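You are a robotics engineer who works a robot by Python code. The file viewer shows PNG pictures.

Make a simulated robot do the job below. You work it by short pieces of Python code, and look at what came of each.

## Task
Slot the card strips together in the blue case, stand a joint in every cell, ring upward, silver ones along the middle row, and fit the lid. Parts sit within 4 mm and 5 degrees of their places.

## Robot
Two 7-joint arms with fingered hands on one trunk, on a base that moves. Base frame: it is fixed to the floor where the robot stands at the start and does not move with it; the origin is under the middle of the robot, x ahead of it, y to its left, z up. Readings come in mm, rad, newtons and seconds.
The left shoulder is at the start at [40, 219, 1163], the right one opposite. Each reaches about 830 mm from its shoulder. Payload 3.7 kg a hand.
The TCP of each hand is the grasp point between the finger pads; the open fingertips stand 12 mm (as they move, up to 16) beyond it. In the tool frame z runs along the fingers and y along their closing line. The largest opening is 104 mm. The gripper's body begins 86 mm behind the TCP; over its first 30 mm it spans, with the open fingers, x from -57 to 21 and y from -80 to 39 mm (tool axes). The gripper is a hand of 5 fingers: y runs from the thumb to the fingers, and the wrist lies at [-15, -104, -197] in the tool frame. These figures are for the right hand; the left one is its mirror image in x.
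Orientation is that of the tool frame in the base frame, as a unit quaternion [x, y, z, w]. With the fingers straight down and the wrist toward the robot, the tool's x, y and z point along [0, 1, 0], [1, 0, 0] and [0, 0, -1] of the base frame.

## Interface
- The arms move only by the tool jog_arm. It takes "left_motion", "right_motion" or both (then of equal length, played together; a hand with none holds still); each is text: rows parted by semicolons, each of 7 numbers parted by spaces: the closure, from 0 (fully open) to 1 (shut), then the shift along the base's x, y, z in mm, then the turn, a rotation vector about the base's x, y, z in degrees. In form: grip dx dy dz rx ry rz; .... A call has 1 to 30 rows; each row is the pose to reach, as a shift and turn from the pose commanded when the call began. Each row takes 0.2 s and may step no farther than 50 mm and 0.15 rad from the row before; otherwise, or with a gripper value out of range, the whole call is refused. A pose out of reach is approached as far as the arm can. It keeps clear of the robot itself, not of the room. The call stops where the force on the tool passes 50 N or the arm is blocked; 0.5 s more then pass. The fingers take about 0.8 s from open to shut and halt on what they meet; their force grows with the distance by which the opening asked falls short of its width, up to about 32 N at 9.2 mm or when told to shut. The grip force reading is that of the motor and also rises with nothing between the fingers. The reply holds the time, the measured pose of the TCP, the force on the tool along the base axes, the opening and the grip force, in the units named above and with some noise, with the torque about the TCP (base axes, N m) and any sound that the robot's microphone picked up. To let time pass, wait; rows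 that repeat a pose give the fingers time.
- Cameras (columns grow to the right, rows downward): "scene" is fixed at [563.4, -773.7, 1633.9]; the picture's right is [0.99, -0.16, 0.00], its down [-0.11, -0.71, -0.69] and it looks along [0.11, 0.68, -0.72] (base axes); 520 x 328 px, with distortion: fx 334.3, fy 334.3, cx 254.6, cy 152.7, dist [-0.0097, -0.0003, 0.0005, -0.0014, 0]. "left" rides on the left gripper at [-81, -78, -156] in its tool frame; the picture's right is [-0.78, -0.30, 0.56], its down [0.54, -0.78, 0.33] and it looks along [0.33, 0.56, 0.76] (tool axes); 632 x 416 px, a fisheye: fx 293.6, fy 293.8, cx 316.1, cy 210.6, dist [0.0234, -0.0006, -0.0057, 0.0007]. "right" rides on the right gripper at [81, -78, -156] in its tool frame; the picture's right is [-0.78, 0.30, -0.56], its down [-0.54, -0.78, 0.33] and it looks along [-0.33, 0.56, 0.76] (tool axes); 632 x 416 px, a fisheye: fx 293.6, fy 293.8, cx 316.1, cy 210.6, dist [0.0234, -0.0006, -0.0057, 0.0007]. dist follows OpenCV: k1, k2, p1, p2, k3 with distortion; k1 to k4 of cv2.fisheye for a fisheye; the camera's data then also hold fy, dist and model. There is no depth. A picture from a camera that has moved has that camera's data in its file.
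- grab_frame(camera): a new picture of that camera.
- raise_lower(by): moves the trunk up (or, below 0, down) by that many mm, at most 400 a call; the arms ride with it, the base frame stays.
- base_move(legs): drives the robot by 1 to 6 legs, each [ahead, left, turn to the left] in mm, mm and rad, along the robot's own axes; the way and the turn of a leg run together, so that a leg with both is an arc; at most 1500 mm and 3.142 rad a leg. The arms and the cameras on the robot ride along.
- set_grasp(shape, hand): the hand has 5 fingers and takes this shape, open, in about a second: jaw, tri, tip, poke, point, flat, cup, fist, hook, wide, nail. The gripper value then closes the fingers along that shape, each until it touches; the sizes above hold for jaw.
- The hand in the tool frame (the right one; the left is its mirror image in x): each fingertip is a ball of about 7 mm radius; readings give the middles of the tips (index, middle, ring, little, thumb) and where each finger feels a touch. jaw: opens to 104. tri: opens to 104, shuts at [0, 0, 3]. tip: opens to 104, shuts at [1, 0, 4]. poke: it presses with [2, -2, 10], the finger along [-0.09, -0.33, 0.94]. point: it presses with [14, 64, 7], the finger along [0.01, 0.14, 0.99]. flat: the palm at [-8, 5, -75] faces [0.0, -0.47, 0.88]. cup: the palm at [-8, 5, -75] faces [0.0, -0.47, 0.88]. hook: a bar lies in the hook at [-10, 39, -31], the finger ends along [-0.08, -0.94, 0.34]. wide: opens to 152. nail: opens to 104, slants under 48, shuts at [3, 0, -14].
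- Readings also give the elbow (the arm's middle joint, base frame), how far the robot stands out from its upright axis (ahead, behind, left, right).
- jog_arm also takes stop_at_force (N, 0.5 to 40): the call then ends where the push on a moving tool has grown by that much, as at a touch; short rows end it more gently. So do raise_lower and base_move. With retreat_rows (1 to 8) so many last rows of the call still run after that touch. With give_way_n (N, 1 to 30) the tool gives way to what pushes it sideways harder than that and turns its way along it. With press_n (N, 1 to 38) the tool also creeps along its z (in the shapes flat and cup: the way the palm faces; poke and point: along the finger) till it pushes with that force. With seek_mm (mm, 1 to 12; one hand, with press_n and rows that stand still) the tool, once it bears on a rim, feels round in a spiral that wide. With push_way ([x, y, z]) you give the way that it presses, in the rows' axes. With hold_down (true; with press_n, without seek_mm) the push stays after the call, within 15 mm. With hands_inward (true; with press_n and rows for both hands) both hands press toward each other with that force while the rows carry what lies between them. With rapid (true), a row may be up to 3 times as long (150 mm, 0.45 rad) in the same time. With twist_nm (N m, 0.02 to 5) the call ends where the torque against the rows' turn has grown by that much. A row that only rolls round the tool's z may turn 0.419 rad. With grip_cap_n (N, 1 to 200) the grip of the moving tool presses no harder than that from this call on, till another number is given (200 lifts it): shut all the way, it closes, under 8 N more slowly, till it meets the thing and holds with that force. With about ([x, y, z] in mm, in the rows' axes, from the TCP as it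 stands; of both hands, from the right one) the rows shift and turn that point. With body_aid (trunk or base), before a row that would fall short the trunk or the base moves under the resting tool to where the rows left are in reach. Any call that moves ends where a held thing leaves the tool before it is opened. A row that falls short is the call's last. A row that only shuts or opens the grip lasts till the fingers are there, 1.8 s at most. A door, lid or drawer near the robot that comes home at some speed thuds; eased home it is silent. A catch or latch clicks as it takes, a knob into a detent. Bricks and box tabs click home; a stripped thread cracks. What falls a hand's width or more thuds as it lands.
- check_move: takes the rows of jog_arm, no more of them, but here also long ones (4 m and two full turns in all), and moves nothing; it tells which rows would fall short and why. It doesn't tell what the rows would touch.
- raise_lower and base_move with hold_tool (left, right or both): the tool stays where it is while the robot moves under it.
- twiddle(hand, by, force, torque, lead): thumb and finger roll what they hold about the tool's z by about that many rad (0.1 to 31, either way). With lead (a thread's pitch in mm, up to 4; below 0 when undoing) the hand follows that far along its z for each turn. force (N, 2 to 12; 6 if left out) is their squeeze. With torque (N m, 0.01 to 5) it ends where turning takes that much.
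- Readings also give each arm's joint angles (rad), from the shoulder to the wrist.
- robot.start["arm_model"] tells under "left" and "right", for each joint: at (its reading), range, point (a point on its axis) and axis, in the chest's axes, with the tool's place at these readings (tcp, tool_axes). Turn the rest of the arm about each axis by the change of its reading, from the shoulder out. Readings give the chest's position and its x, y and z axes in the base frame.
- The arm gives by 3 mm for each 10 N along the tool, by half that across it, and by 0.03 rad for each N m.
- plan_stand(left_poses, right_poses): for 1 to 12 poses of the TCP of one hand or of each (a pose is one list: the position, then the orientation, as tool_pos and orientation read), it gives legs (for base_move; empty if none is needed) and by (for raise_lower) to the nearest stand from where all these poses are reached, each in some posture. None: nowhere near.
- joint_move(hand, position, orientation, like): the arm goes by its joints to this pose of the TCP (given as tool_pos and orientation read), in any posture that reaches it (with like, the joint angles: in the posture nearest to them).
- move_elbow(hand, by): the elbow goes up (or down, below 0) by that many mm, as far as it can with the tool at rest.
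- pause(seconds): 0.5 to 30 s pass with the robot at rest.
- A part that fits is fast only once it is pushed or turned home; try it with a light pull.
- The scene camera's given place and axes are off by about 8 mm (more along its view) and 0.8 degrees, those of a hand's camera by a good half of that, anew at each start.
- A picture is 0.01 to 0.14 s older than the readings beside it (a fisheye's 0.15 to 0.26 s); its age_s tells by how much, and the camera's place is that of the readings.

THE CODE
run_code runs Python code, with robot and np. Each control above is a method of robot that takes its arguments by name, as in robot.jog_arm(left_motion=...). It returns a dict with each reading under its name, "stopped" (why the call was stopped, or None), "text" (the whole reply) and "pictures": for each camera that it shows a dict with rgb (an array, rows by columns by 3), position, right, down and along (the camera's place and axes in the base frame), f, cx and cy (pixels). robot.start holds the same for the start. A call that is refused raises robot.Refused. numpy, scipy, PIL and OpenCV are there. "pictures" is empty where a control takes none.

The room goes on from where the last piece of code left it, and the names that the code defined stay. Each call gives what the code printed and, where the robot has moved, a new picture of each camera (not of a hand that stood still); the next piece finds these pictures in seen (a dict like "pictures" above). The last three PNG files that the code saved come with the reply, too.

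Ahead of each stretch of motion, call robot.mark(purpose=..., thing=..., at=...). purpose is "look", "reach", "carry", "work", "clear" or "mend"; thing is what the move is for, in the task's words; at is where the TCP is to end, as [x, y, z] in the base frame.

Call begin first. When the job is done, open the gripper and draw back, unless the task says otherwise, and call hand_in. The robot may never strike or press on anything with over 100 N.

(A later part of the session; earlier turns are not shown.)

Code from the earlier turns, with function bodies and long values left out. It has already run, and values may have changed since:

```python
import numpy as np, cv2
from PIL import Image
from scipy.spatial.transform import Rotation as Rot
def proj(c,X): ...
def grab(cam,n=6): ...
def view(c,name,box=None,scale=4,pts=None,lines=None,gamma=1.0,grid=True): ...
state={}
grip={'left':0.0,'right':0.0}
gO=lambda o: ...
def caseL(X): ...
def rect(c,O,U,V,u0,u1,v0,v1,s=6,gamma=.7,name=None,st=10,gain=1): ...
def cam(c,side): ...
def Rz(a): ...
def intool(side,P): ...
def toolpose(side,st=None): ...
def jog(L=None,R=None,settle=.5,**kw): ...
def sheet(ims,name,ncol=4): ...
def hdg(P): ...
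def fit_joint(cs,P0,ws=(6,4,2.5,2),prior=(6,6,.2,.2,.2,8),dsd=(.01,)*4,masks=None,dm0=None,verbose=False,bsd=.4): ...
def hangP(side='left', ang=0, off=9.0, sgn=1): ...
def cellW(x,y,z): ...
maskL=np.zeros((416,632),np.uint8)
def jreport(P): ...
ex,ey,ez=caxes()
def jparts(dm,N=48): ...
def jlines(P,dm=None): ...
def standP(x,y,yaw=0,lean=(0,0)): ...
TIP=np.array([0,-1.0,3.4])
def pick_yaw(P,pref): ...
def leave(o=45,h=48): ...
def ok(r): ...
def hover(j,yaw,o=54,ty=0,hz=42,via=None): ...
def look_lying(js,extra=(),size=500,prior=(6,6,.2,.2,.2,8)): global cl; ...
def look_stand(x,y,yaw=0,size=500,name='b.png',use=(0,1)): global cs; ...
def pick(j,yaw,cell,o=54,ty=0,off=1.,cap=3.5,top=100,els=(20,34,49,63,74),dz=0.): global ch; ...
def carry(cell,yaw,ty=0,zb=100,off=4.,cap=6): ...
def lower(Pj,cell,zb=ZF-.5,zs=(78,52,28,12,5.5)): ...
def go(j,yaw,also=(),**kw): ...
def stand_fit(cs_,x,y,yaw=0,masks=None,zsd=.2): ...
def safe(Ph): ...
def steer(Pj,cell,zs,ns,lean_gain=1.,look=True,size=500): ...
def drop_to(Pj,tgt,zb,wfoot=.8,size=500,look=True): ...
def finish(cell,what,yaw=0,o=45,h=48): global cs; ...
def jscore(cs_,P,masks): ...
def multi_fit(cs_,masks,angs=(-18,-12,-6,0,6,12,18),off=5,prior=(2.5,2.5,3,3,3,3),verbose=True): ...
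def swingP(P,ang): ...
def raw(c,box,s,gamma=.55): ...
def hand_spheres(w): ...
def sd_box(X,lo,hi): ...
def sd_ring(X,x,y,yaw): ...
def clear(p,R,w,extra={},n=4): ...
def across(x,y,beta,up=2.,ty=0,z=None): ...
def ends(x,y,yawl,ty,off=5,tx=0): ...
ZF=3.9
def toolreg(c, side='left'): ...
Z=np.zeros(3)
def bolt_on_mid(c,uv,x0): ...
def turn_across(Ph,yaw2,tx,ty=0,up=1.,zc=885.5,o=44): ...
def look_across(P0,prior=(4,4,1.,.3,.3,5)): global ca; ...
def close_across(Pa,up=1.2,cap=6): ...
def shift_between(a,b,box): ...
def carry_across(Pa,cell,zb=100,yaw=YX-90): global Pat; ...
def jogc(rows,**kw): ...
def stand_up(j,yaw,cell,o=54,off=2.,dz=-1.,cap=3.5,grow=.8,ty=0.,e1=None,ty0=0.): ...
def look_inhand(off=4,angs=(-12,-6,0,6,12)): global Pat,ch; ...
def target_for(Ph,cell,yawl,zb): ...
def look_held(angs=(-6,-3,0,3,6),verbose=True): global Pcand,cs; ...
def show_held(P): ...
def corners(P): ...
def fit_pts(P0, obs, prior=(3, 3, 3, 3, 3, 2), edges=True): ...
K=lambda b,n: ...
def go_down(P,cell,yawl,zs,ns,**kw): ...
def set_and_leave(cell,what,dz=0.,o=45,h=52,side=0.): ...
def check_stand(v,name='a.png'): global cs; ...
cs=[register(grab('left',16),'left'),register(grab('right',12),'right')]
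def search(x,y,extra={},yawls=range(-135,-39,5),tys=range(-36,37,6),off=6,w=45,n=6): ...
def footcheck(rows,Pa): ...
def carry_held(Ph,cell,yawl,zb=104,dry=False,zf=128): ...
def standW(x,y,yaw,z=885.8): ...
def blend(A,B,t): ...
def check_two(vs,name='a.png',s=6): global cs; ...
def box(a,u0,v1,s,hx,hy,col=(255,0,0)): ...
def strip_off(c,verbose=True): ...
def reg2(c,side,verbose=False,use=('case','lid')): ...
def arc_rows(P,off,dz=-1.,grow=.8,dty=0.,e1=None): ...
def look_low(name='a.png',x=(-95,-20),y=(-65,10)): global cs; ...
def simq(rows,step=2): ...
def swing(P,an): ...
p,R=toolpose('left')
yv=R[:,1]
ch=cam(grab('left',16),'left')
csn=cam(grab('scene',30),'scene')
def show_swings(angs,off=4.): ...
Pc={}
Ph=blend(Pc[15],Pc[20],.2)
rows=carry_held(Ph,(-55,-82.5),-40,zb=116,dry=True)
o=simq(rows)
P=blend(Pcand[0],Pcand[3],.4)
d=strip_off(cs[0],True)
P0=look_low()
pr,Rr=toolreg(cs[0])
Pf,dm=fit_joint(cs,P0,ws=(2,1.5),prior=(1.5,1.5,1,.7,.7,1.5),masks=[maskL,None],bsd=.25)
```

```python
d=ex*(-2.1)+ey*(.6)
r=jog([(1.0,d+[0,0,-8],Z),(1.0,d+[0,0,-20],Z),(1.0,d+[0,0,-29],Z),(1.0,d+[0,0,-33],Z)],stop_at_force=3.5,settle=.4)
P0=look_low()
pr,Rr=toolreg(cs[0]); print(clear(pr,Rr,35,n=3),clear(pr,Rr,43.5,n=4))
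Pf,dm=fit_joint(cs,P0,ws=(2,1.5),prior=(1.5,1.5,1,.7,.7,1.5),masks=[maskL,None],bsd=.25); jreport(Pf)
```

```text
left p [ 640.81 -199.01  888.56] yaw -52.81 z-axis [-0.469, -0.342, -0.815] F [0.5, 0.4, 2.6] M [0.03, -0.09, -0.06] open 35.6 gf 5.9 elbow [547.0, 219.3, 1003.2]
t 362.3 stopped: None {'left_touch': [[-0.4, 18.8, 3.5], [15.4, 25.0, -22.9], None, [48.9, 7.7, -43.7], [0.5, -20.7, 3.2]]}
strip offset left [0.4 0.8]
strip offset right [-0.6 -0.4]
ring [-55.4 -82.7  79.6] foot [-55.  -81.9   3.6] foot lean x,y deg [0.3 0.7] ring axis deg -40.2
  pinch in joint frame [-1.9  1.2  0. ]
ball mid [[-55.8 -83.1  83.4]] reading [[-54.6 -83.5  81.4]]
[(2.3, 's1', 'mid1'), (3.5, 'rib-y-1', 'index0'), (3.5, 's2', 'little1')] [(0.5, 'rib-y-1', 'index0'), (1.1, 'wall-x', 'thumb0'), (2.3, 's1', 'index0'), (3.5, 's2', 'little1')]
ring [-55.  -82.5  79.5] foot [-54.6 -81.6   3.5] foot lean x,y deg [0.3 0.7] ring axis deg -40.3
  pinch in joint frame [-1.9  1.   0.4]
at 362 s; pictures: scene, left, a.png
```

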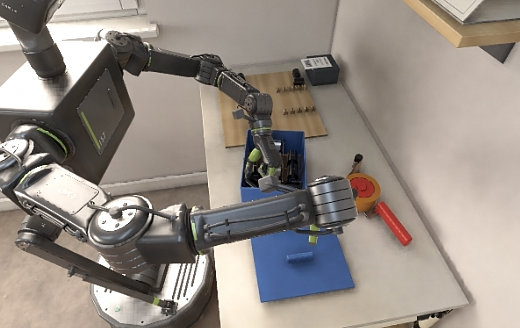

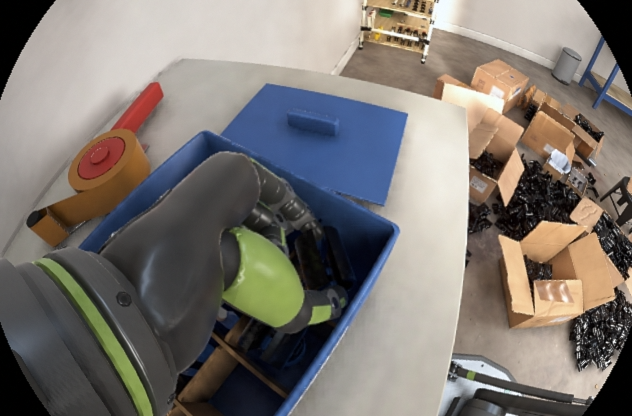

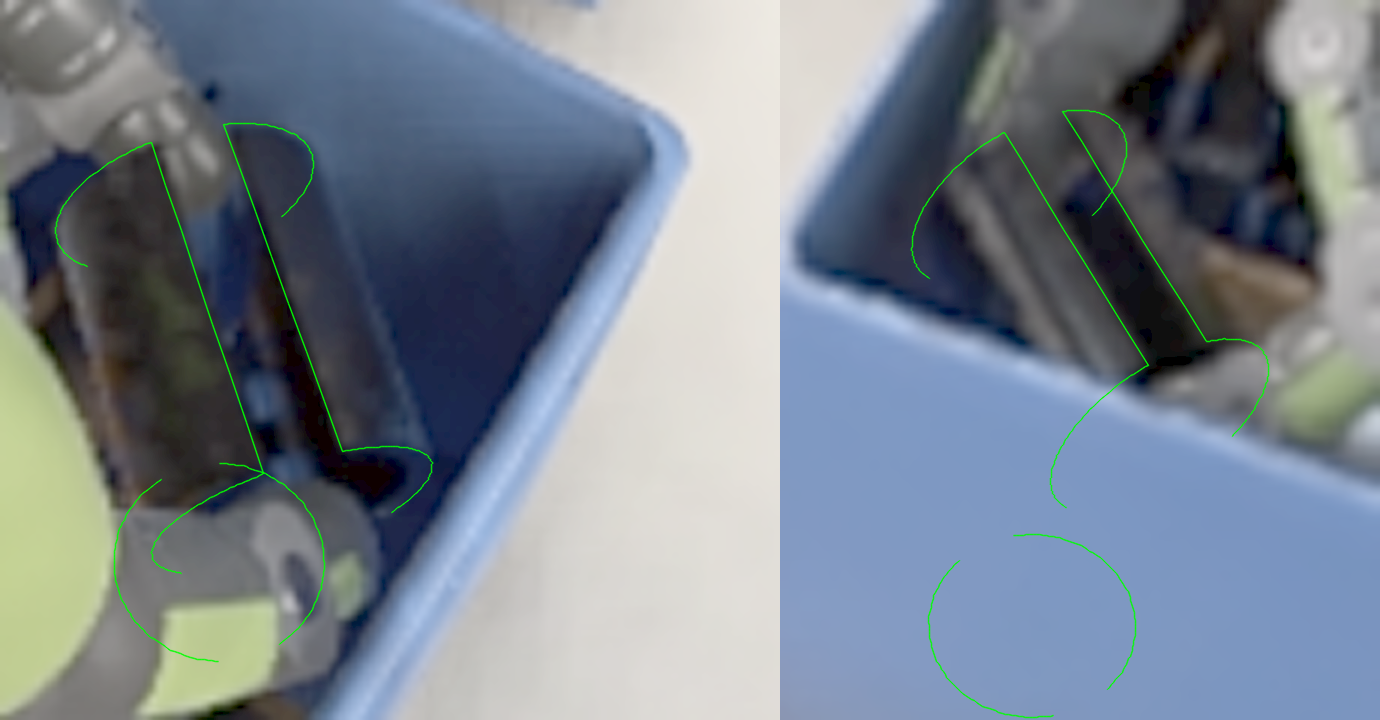

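```python
def about_ball(d,wz,extra_ty=0.):
    p,R=toolpose('left'); Q=Rz(wz)@Rot.from_rotvec(R[:,1]*np.radians(extra_ty)).as_matrix()
    return np.array(d,float)+R@TIP-Q@R@TIP,np.degrees(Rot.from_matrix(Q).as_rotvec())
def release_over(turn,dty=0.,o=43.5,w=21.5,h=23.):
    p,R=toolpose('left'); robot.mark(purpose='clear',thing='black joint',at=[float(a) for a in p+[0,0,h]])
    rows=[(gO(o),np.array([0,0,1.2]),Z),(gO(o),np.array([0,0,1.2]),Z),(gO(o),np.array([0,0,9.]),Z),(gO(o),np.array([0,0,h-3]),Z)]
    rows+=[(gO(o+(w-o)*f),*about_ball([0,0,h],turn*f,dty*f)) for f in(.2,.5,.8,1.)]
    jogc(rows,settle=.5)
release_over(-24,dty=8.)
cs=[reg2(grab('left',20),'left'),reg2(grab('right',16),'right')]
pr,Rr=toolreg(cs[0]); ft=np.array(state['left_fingertips']); print('balls',caseL(pr+ft[[0,4]]@Rr.T).round(1),ft)
def top_views(x0,x1,y0,y1,s=8,name='a.png',z=94.8):
    Image.fromarray(np.hstack([rect(c,cellW(0,0,z),ex,ey,x0,x1,y0,y1,s=s,gamma=.45,st=5) for c in cs])).save(name)
top_views(-90,-15,-118,-45)
P,l,yw=stand_fit(cs,-55,-82.3,-40,masks=[maskL,None]); print(l,yw)
def over_views(v,name='b.png'):
    P=standP(*v); ims=[]
    for c in cs:
        uv=proj(c,P[0]+[0,0,6])[0]; h=48 if c is cs[0] else 30; bx=[int(max(0,uv[0]-h)),int(max(0,uv[1]-h))]; bx+=[bx[0]+2*h,bx[1]+2*h]; s=660/(2*h)
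        a=view(c,'t.png',bx,s,gamma=.45,lines=jlines(P)[::2],grid=False); ims.append(np.pad(a,((0,660-a.shape[0]),(0,660-a.shape[1]),(0,0))))
    import os; os.remove('t.png'); sheet(ims,name,2)
over_views((l[0],l[1],yw))
```

```text
left p [ 638.27 -199.53  912.43] yaw -76.92 z-axis [-0.457, -0.092, -0.885] F [0.1, 0.4, 0.5] M [0.01, -0.01, 0.03] open 23.7 gf 0.0 elbow [569.5, 175.1, 1030.8]
t 364.4 stopped: None {}
  joints [1.079, 0.454, -1.054, 1.473, 1.651, -1.237, -0.105]
strip offset left [0.5 0.1]
strip offset right [-0.7  0. ]
balls [[-49.  -99.1 105. ]
 [-63.9 -68.4 106.4]] [[  0.3  16.3   3.6]
 [  8.7  -4.  -47.1]
 [ 25.1  -7.5 -56.4]
 [ 35.9  -8.1 -61.4]
 [  0.  -17.8   2.7]]
[-53.5 -81.6  79.9] -40.0
at 364 s; pictures: scene, left, a.png, b.png
```

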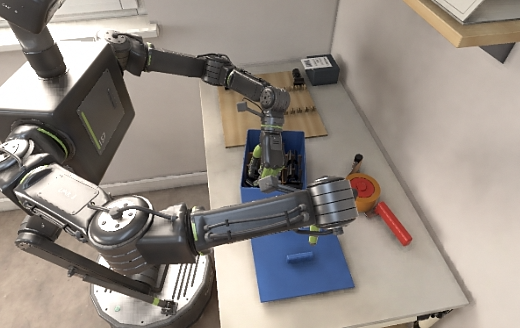

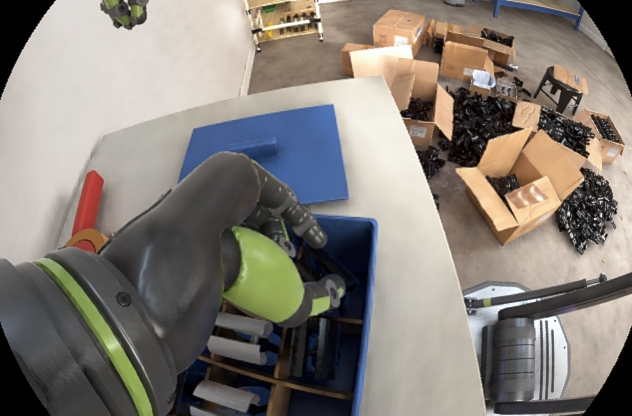

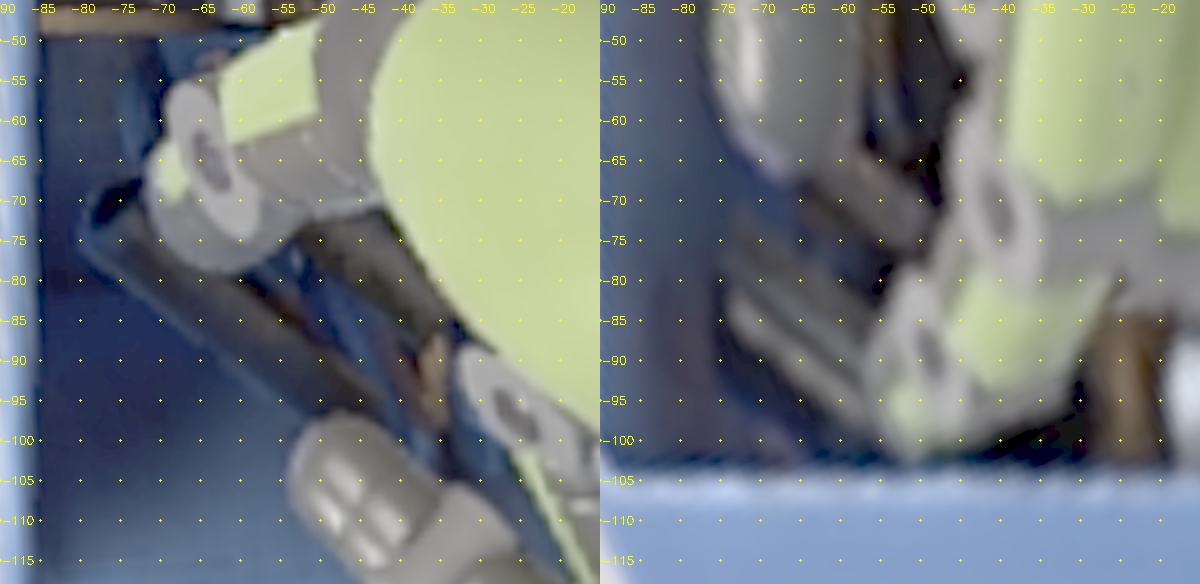

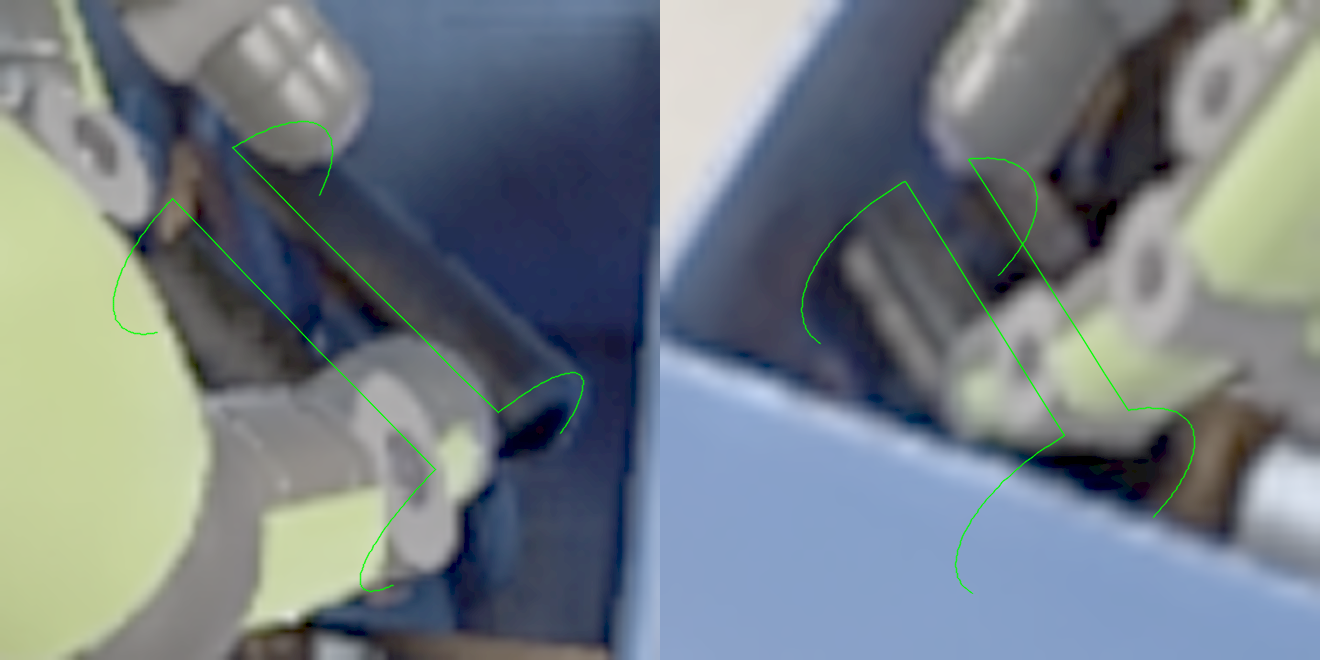

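```python
p,R=toolpose('left'); robot.mark(purpose='work',thing='black joint',at=[float(a) for a in p+[0,0,-4]])
d=ex*2.6+ey*2.0; g=grip['left']
jogc([(g,d+[0,0,-1.],Z),(g,d+[0,0,-2.5],Z)],settle=0)
r=jog([(g,Z,Z)]*4,press_n=4,push_way=[0,0,-1],settle=.2); print(r['text'])
def balls():
    global cs
    cs=[reg2(grab('left',16),'left'),reg2(grab('right',12),'right')]
    pr,Rr=toolreg(cs[0]); ft=np.array(state['left_fingertips']); B=caseL(pr+ft[[0,4]]@Rr.T); print('balls',B.round(1).tolist(),'mid',B.mean(0).round(1)); return B
B=balls(); over_views((-53.7,-81.7,-40))
```

```text
left p [ 641.23 -198.48  910.3 ] yaw -76.78 z-axis [-0.458, -0.094, -0.884] F [0.6, -0.5, 1.1] M [-0.03, 0.04, -0.03] open 21.2 gf 0.1 elbow [569.5, 176.1, 1030.1]
t 365.1 stopped: None {'left_touch': [[4.8, 18.6, 12.0], None, None, None, None]}
  joints [1.073, 0.454, -1.052, 1.457, 1.653, -1.237, -0.119]
left p [ 642.23 -196.69  908.71] yaw -76.71 z-axis [-0.457, -0.092, -0.885] F [0.5, 0.6, 1.7] M [0.01, 0.05, -0.02] open 24.3 gf 4.8 elbow [571.3, 174.0, 1027.3]
t 366.4 stopped: None {'left_mean force': [-0.2, -0.04, 2.35], 'left_touch': [[4.5, 17.8, 11.3], None, None, None, [-0.2, -19.2, 10.7]], 'right_mean force': [-0.04, 0.25, -0.03]}
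time: 366.4
left_tool_pos: [642.4, -196.8, 907.5]
left_orientation: [0.964, 0.114, -0.24, 0.02]
left_wrist_force: [0.5, 0.6, 1.7]
left_mean force: [-0.2, -0.04, 2.35]
left_moment: [0.01, 0.05, -0.02]
left_opening: 24.3
left_grasp_force: 4.8
left_shape: tip
left_fingertips: [[-0.8, 18.3, 3.0], [9.0, -3.3, -47.2], [25.1, -6.7, -54.6], [35.9, -8.1, -61.4], [0.1, -18.9, 2.8]]
left_touch: [[4.5, 17.8, 11.3], -, -, -, [-0.2, -19.2, 10.7]]
left_joint angles: [1.072, 0.452, -1.054, 1.454, 1.651, -1.237, -0.122]
left_elbow: [571.3, 174.0, 1027.3]
right_tool_pos: [744.4, -427.2, 1046.0]
right_orientation: [0.259, 0.966, 0.0, 0.001]
right_wrist_force: [0.5, 0.2, -0.1]
right_mean force: [-0.04, 0.25, -0.03]
right_moment: [0.02, 0.0, 0.02]
right_opening: 103.7
right_grasp_force: 0.1
right_shape: jaw
right_fingertips: [[6.2, 58.0, 1.6], [-10.3, 58.8, 4.6], [-27.9, 59.7, 0.2], [-43.1, 55.9, -18.9], [-0.2, -58.7, 1.8]]
right_joint angles: [1.754, 0.515, -1.66, 0.782, 2.239, -1.351, -1.065]
right_elbow: [412.3, -510.7, 1209.5]
left joints allow a turn about the tool's z of: [1.222, -2.793]
trunk travel left (down, up): [-396.0, 75.0]
robot x, y, heading: [188.9, -86.4, -0.253]
stands out: [691.0, 345.0, 420.0, 420.0]
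chest position: [192.7, -80.7, 1158.4]
chest axes: [[0.9675, -0.2527, -0.003], [0.2527, 0.9675, 0.0004], [0.0028, -0.0012, 1.0]]
strip offset left [0.3 0.8]
strip offset right [-0.4  0. ]
balls [[-45.5, -97.9, 101.8], [-61.2, -64.2, 102.2]] mid [-53.3 -81.1 102. ]
at 366 s; pictures: scene, left, b.png
```

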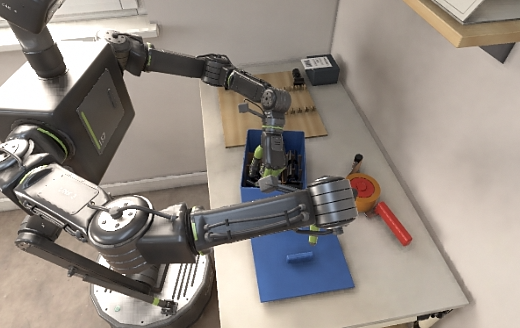

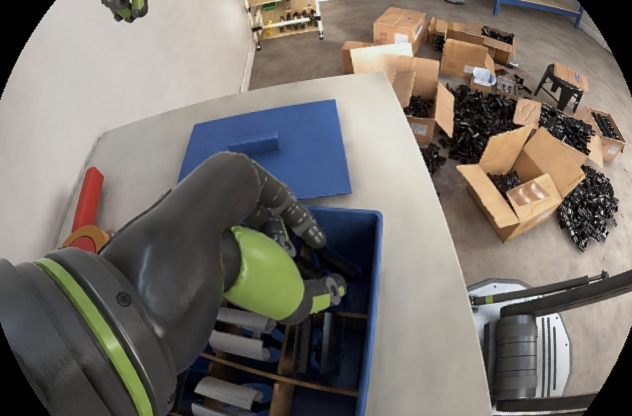

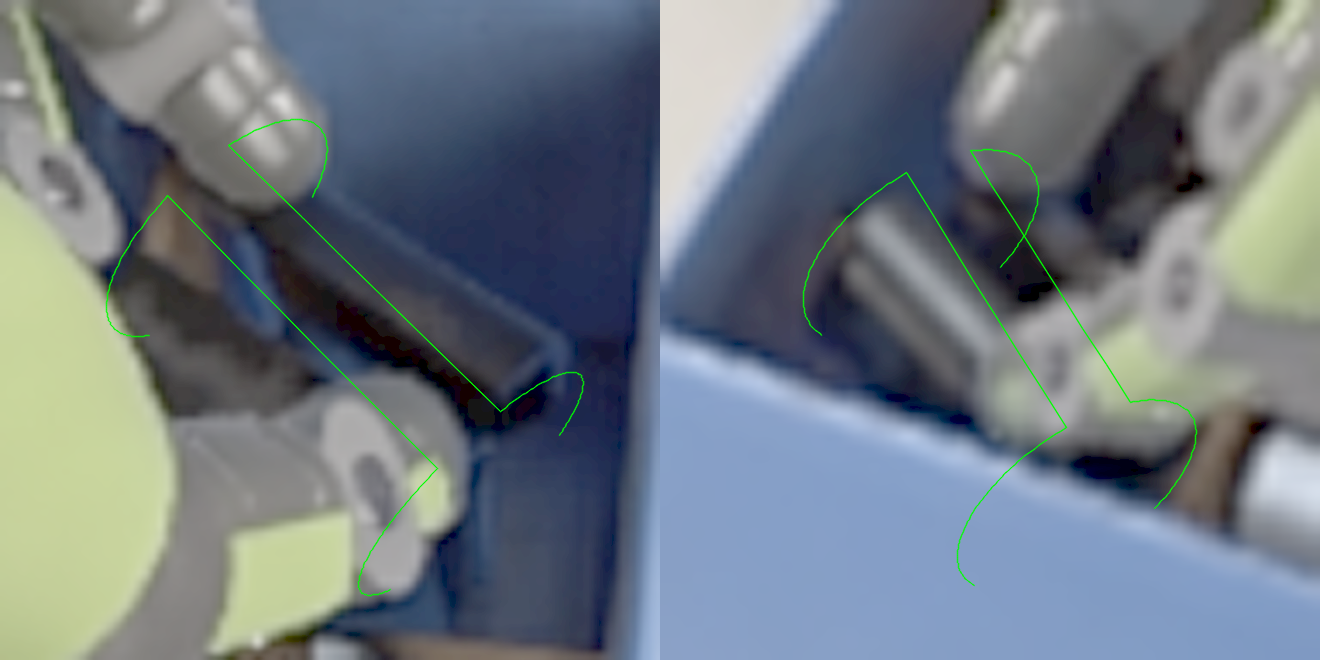

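```python
for yw0 in(-34,-28):
    P,l,yw=stand_fit(cs,-52.5,-81.7,yw0,masks=[maskL,None]); print(l,yw)
top_views(-90,-15,-118,-45); over_views((-52.3,-82.3,-30))
```

```text
[-51.8 -81.9  79.9] -32.9
[-51.5 -80.5  79.9] -27.1
at 366 s; pictures: a.png, b.png
```

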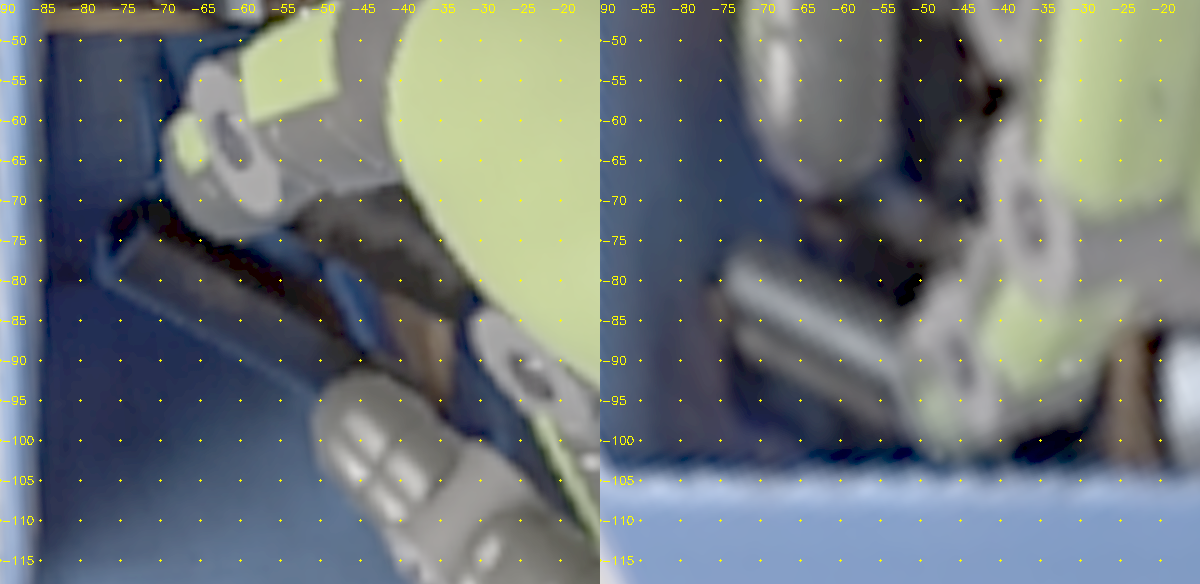

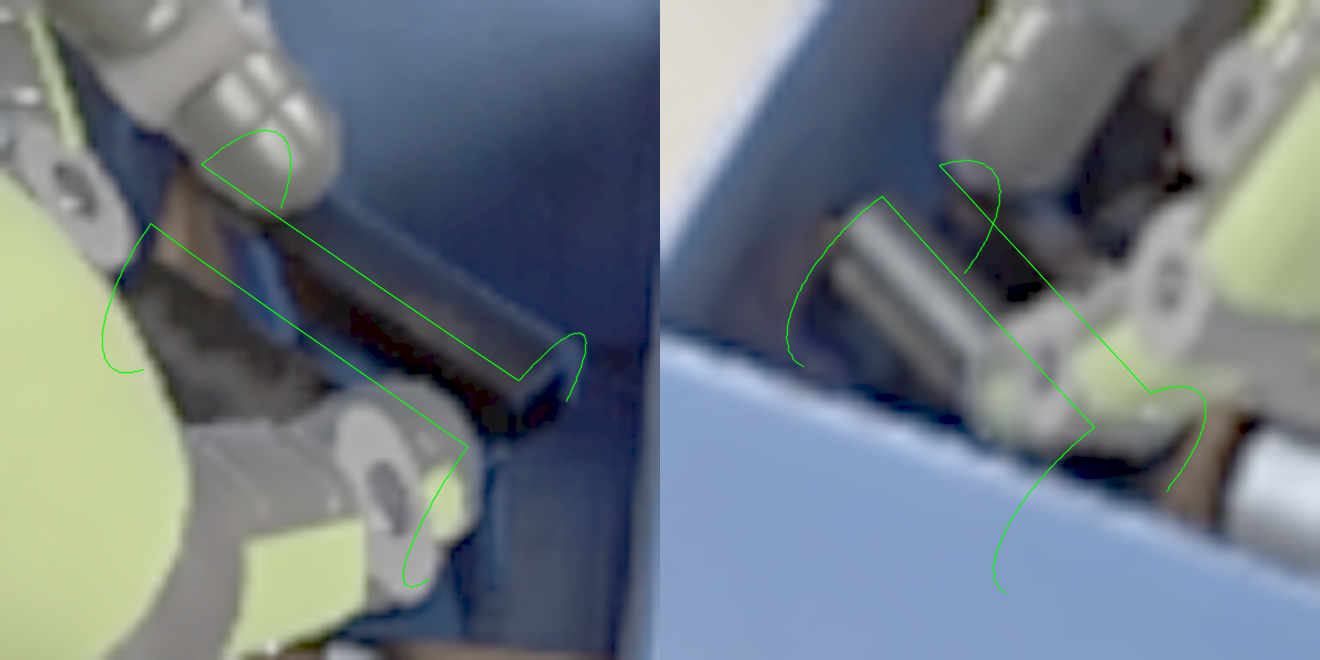

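```python
g=grip['left']; d=ex*(-2.2)+ey*(-1.1)
rows=[(g,*about_ball(d*min(1,f*1.5),29*f)) for f in(.1,.27,.45,.63,.8,.93,1.)]
r=jog(rows,press_n=3,push_way=[0,0,-1],settle=.3)
B=balls()
for yw0 in(-8,-2):
    P,l,yw=stand_fit(cs,-54,-82,yw0,masks=[maskL,None]); print(l,yw)
top_views(-90,-15,-118,-45); over_views((-54,-82,0))
```

```text
left p [ 639.73 -196.31  906.05] yaw -49.25 z-axis [-0.365, -0.288, -0.885] F [-0.1, -0.1, 0.2] M [-0.01, -0.03, -0.04] open 22.7 gf 0.0 elbow [547.8, 220.5, 1018.0]
t 368.4 stopped: stopped in row 7 (left hand): the held thing left the tool; the commanded pose is now the measured one {}
strip offset left [0.6 0.4]
strip offset right [-0.7  0. ]
balls [[-41.6, -92.0, 97.7], [-70.5, -69.8, 99.8]] mid [-56.1 -80.9  98.7]
[-53.4 -81.2  79.9] -5.3
[-54.  -81.7  79.9] 2.1
at 368 s; pictures: scene, left, a.png, b.png
```

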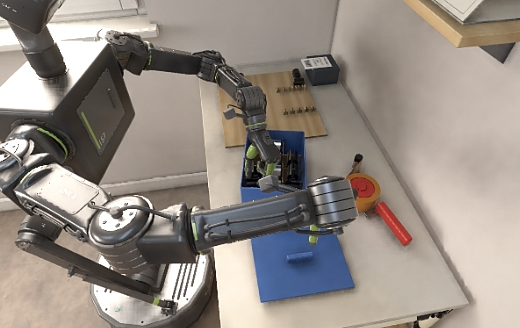

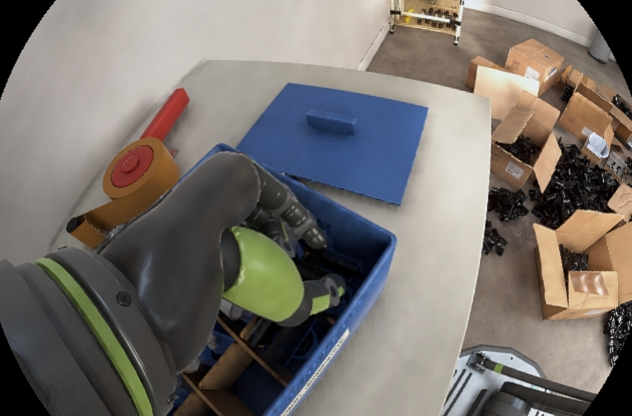

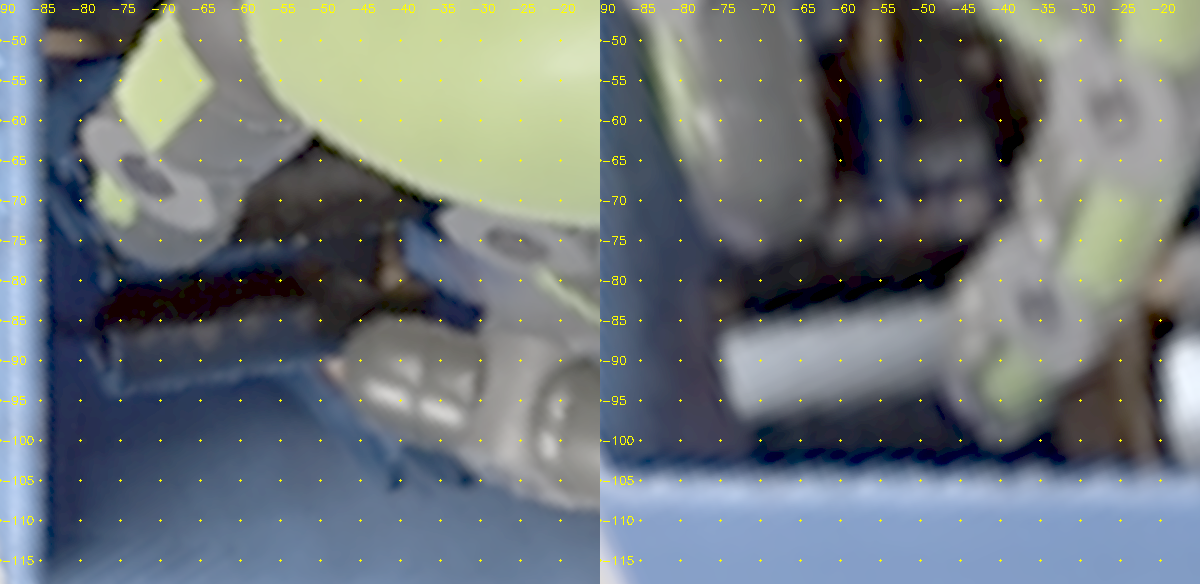

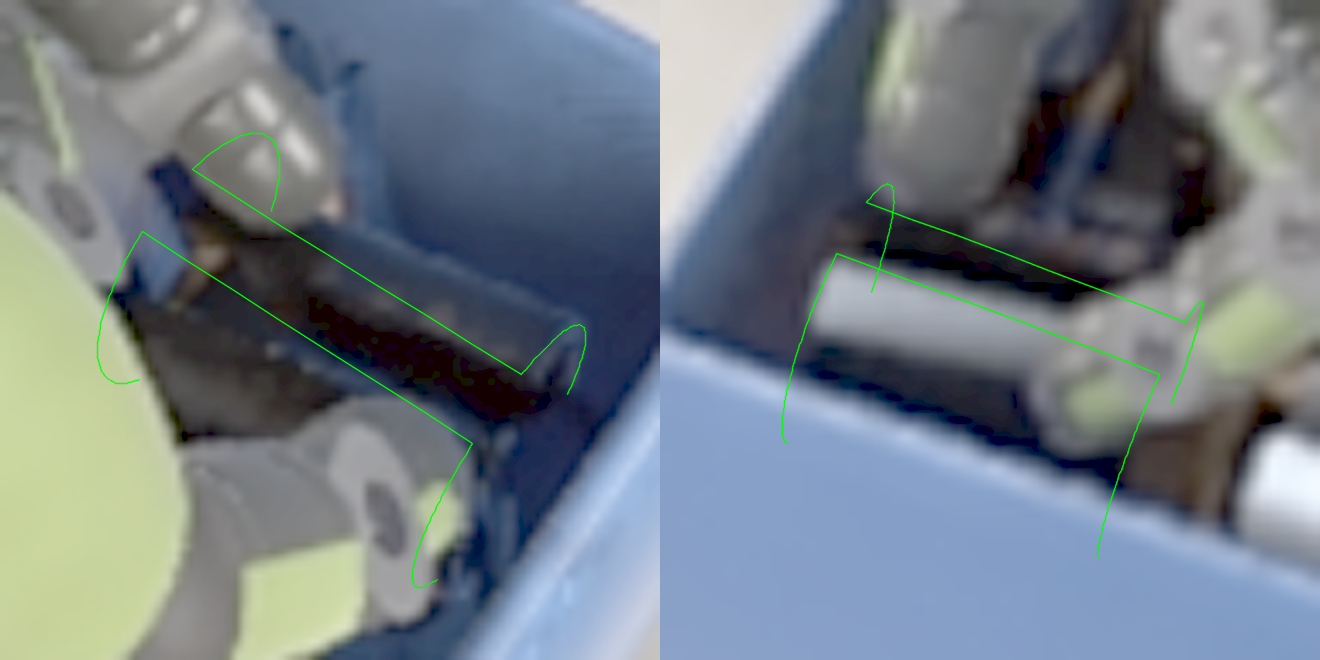

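```python
pr,Rr=toolreg(cs[0]); p,R=toolpose('left'); g=grip['left']
def twist_rows(turn,shift,dty,n,g=None,fs=1.6):
    g=grip['left'] if g is None else g
    w=np.ones(n); w[0]=.5; w[-1]=.5; f_=np.cumsum(w)/w.sum()
    return [(g,*about_ball((ex*shift[0]+ey*shift[1])*min(1,f*fs)+np.array([0,0,shift[2]*f if len(shift)>2 else 0]),turn*f,dty*f)) for f in f_]
rows=twist_rows(70,(1.2,-2.0),16,11)
for g_,d,w in rows:
    print(clear(pr+d,Rot.from_rotvec(np.radians(w)).as_matrix()@Rr,22.7,n=2))
simq(rows);
```

```text
[(4.5, 'wall-x', 'thumb0'), (13.7, 's1', 'index0')]
[(2.5, 'wall-x', 'thumb0'), (12.6, 's1', 'index0')]
[(0.8, 'wall-x', 'thumb0'), (11.8, 's1', 'index0')]
[(-0.4, 'wall-x', 'thumb0'), (11.4, 's1', 'index0')]
[(-1.2, 'wall-x', 'thumb0'), (11.1, 's1', 'index0')]
[(-1.5, 'wall-x', 'thumb0'), (11.2, 's1', 'index0')]
[(-1.5, 'wall-x', 'thumb0'), (11.7, 's1', 'index0')]
[(-1.2, 'wall-x', 'thumb0'), (12.6, 's1', 'index0')]
[(-0.5, 'wall-x', 'thumb0'), (13.8, 's1', 'index0')]
[(0.5, 'wall-x', 'thumb0'), (12.6, 'wall-y', 'thumb0')]
[(1.2, 'wall-x', 'thumb0'), (11.0, 'wall-y', 'thumb0')]
q4 1.82 q6 range -1.96 -1.05 err 0.0 wrist y max -53.0 end [ 1.16  0.23 -1.34  1.88  0.56 -1.96  2.04]
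at 368 s; pictures: none, as the robot has not moved
```

```python
rows=twist_rows(60,(1.4,-2.0),5,10,g=gO(17.5))
print(min(clear(pr+d,Rot.from_rotvec(np.radians(w)).as_matrix()@Rr,18.5,n=1) for g_,d,w in rows)); simq(rows)
jogc(rows,settle=.4)
B=balls(); v=B[0]-B[1]; print('line',np.degrees(np.arctan2(v[1],v[0])).round(1),'rho',np.linalg.norm(v)/2)
top_views(-90,-15,-118,-45)
```

```text
[(-0.3, 'wall-x', 'thumb0')]
q4 1.81 q6 range -1.78 -1.04 err 0.0 wrist y max -52.0 end [ 0.9   0.33 -1.12  2.04  0.32 -1.78  1.79]
left p [ 640.16 -195.63  907.86] yaw 10.90 z-axis [0.056, -0.384, -0.922] F [-1.7, -0.2, 4.0] M [-0.03, 0.03, -0.03] open 14.8 gf 1.2 elbow [543.0, 146.3, 977.8]
t 370.9 stopped: None {'left_touch': [[4.7, 12.9, 10.5], None, None, None, [-3.6, -16.0, 11.5]]}
  joints [0.899, 0.342, -1.134, 2.053, 0.316, -1.775, 1.812]
strip offset left [-0.9  1.4]
strip offset right [-0.9  0. ]
balls [[-39.9, -78.5, 100.9], [-64.6, -88.7, 103.2]] mid [-52.2 -83.6 102.1]
line 22.4 rho 13.433726214271347
at 371 s; pictures: scene, left, a.png
```

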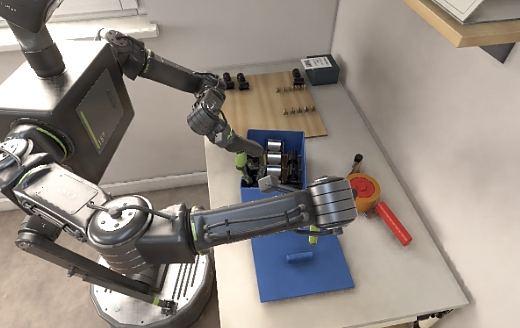

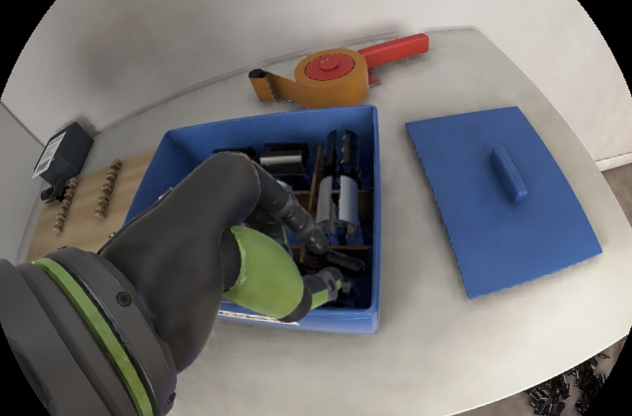

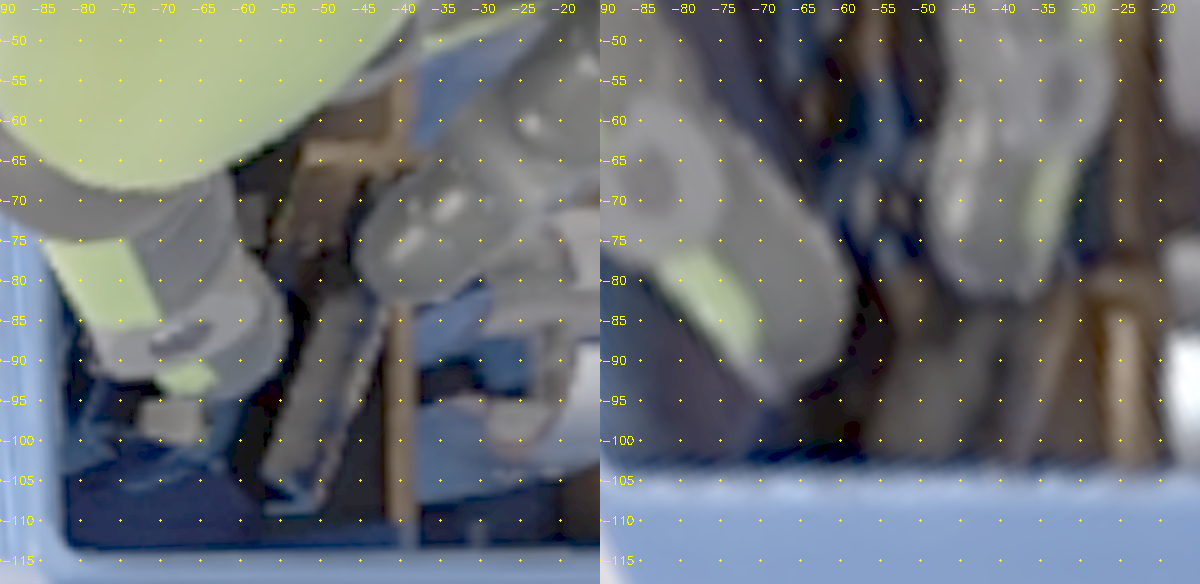

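```python
rows=twist_rows(15,(-2.3,0.3,.3),0,4)
jogc(rows,settle=.4)
B=balls(); v=B[0]-B[1]; print('line',np.degrees(np.arctan2(v[1],v[0])).round(1),'rho',np.linalg.norm(v)/2)
top_views(-90,-15,-118,-45); over_views((-55,-83,90))
```

```text
left p [ 636.   -195.56  906.88] yaw 25.72 z-axis [0.148, -0.352, -0.924] F [0.0, 0.4, 0.9] M [-0.02, -0.05, -0.02] open 16.5 gf 0.8 elbow [538.9, 109.7, 971.3]
t 372.2 stopped: None {'left_touch': [[4.3, 14.8, 11.7], None, None, None, [-0.8, -13.2, 9.9]]}
  joints [0.895, 0.227, -1.155, 2.004, 0.216, -1.997, 2.002]
strip offset left [-0.3  1.2]
strip offset right [-0.6 -0.2]
balls [[-44.2, -73.8, 100.3], [-68.1, -92.9, 102.2]] mid [-56.1 -83.4 101.2]
line 38.5 rho 15.313066316058347
at 372 s; pictures: scene, left, a.png, b.png
```

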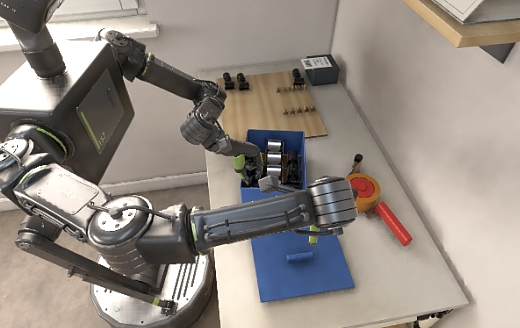

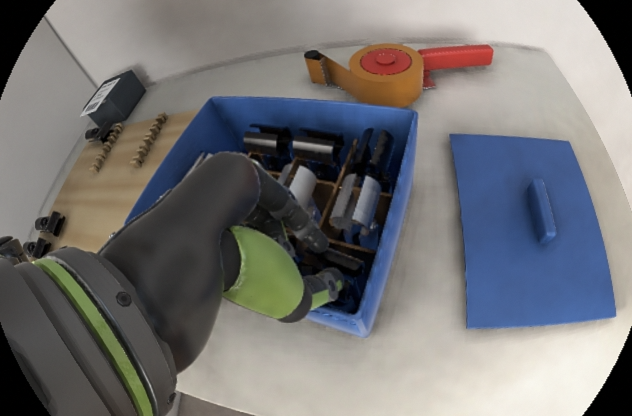

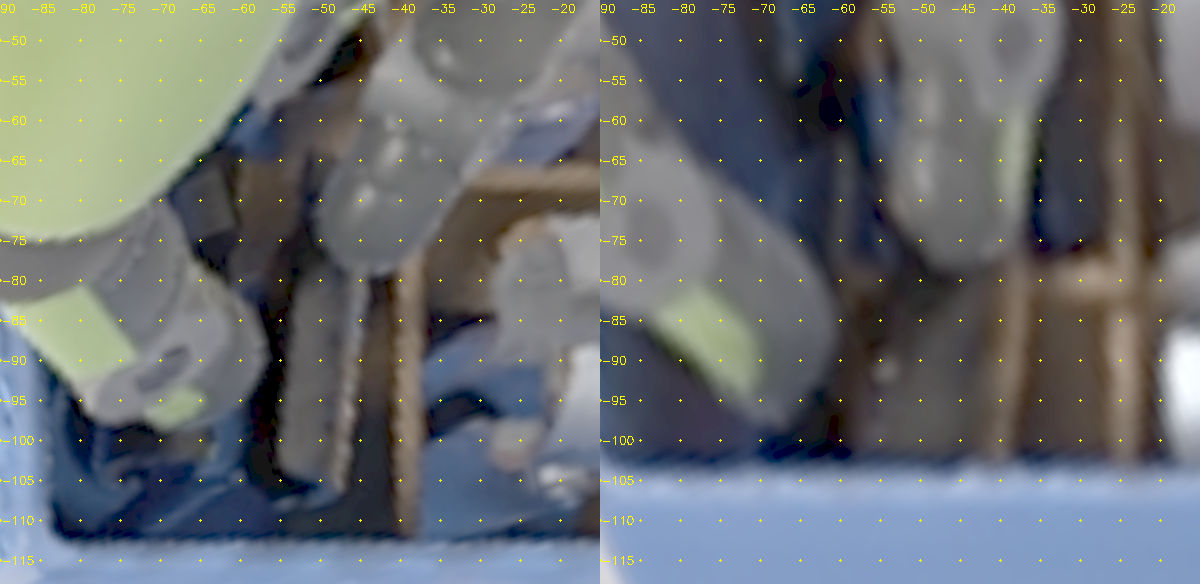

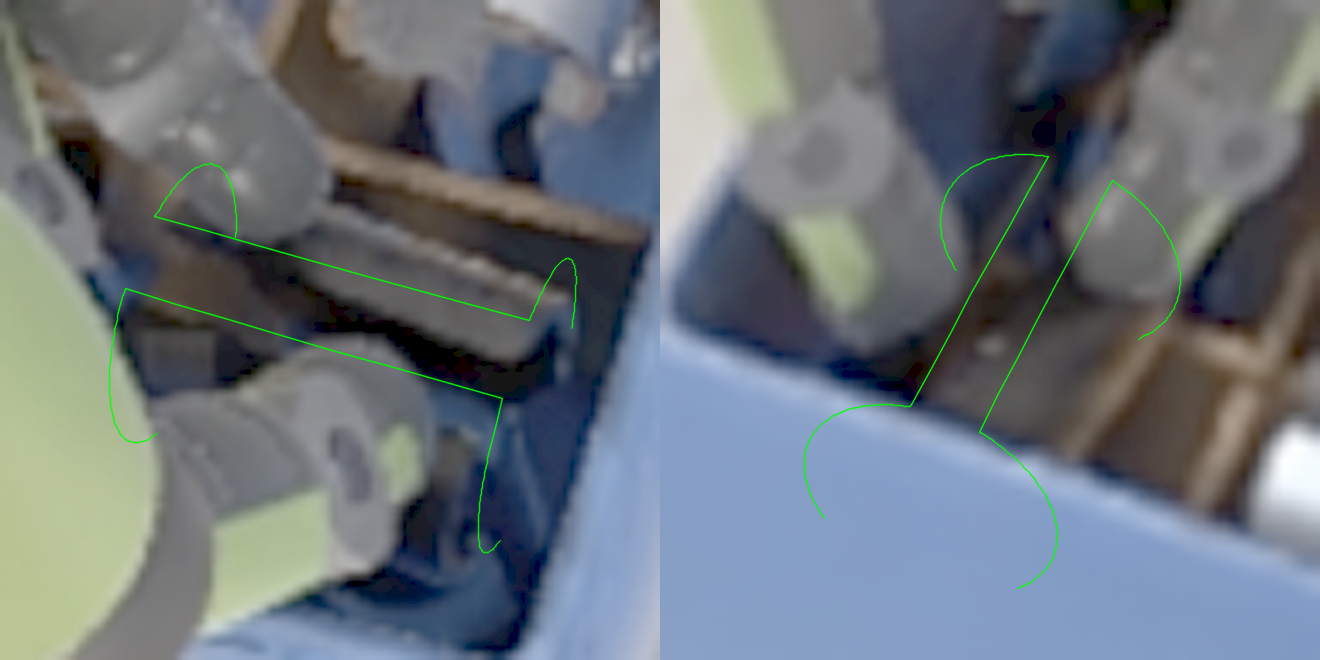

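```python
rows=twist_rows(6,(1.0,0.2,0.),-2,3); simq(rows)
jogc(rows,settle=.3)
B=balls(); v=B[0]-B[1]; print('line',np.degrees(np.arctan2(v[1],v[0])).round(1),'rho',np.linalg.norm(v)/2)
top_views(-90,-15,-118,-45); over_views((-55.8,-83.4,90))
```

```text
q4 1.98 q6 range -1.96 -1.96 err 0.0 wrist y max -161.0 end [ 1.14  0.27 -1.41  1.98  0.46 -1.96  2.38]
left p [ 637.5  -197.07  905.64] yaw 27.35 z-axis [0.167, -0.361, -0.917] F [-0.1, -0.5, -0.6] M [0.03, 0.02, -0.02] open 18.0 gf 0.1 elbow [539.6, 110.2, 969.6]
t 373.1 stopped: stopped in row 3 (left hand): the held thing left the tool; the commanded pose is now the measured one {}
Traceback (most recent call last):
  File "code212", line 2, in <module>
    jogc(rows,settle=.3)
    ~~~~^^^^^^^^^^^^^^^^
  File "code145", line 4, in jogc
    r=jog(rows,**kw); ok(r); print('  joints',state['left_joint angles']); return r
                      ~~^^^
  File "code100", line 9, in ok
    if r['stopped']: raise RuntimeError(r['stopped'])
                     ^^^^^^^^^^^^^^^^^^^^^^^^^^^^^^^^
RuntimeError: stopped in row 3 (left hand): the held thing left the tool; the commanded pose is now the measured one
at 373 s; pictures: scene
```

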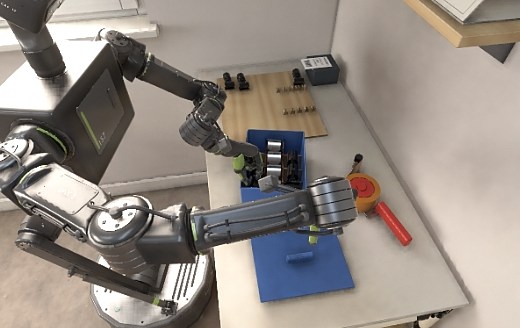

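```python
B=balls(); v=B[0]-B[1]; print('line',np.degrees(np.arctan2(v[1],v[0])).round(1),'rho',np.linalg.norm(v)/2,state['left_joint angles'])
top_views(-90,-15,-118,-45); over_views((-55.8,-83.4,90))
```

```text
strip offset left [-0.6  1.4]
strip offset right [-0.8  0. ]
balls [[-42.8, -73.3, 99.7], [-69.4, -95.3, 102.3]] mid [-56.1 -84.3 101. ]
line 39.7 rho 17.332123355203727 [0.897, 0.222, -1.168, 2.002, 0.204, -2.007, 2.037]
at 373 s; pictures: a.png, b.png
```

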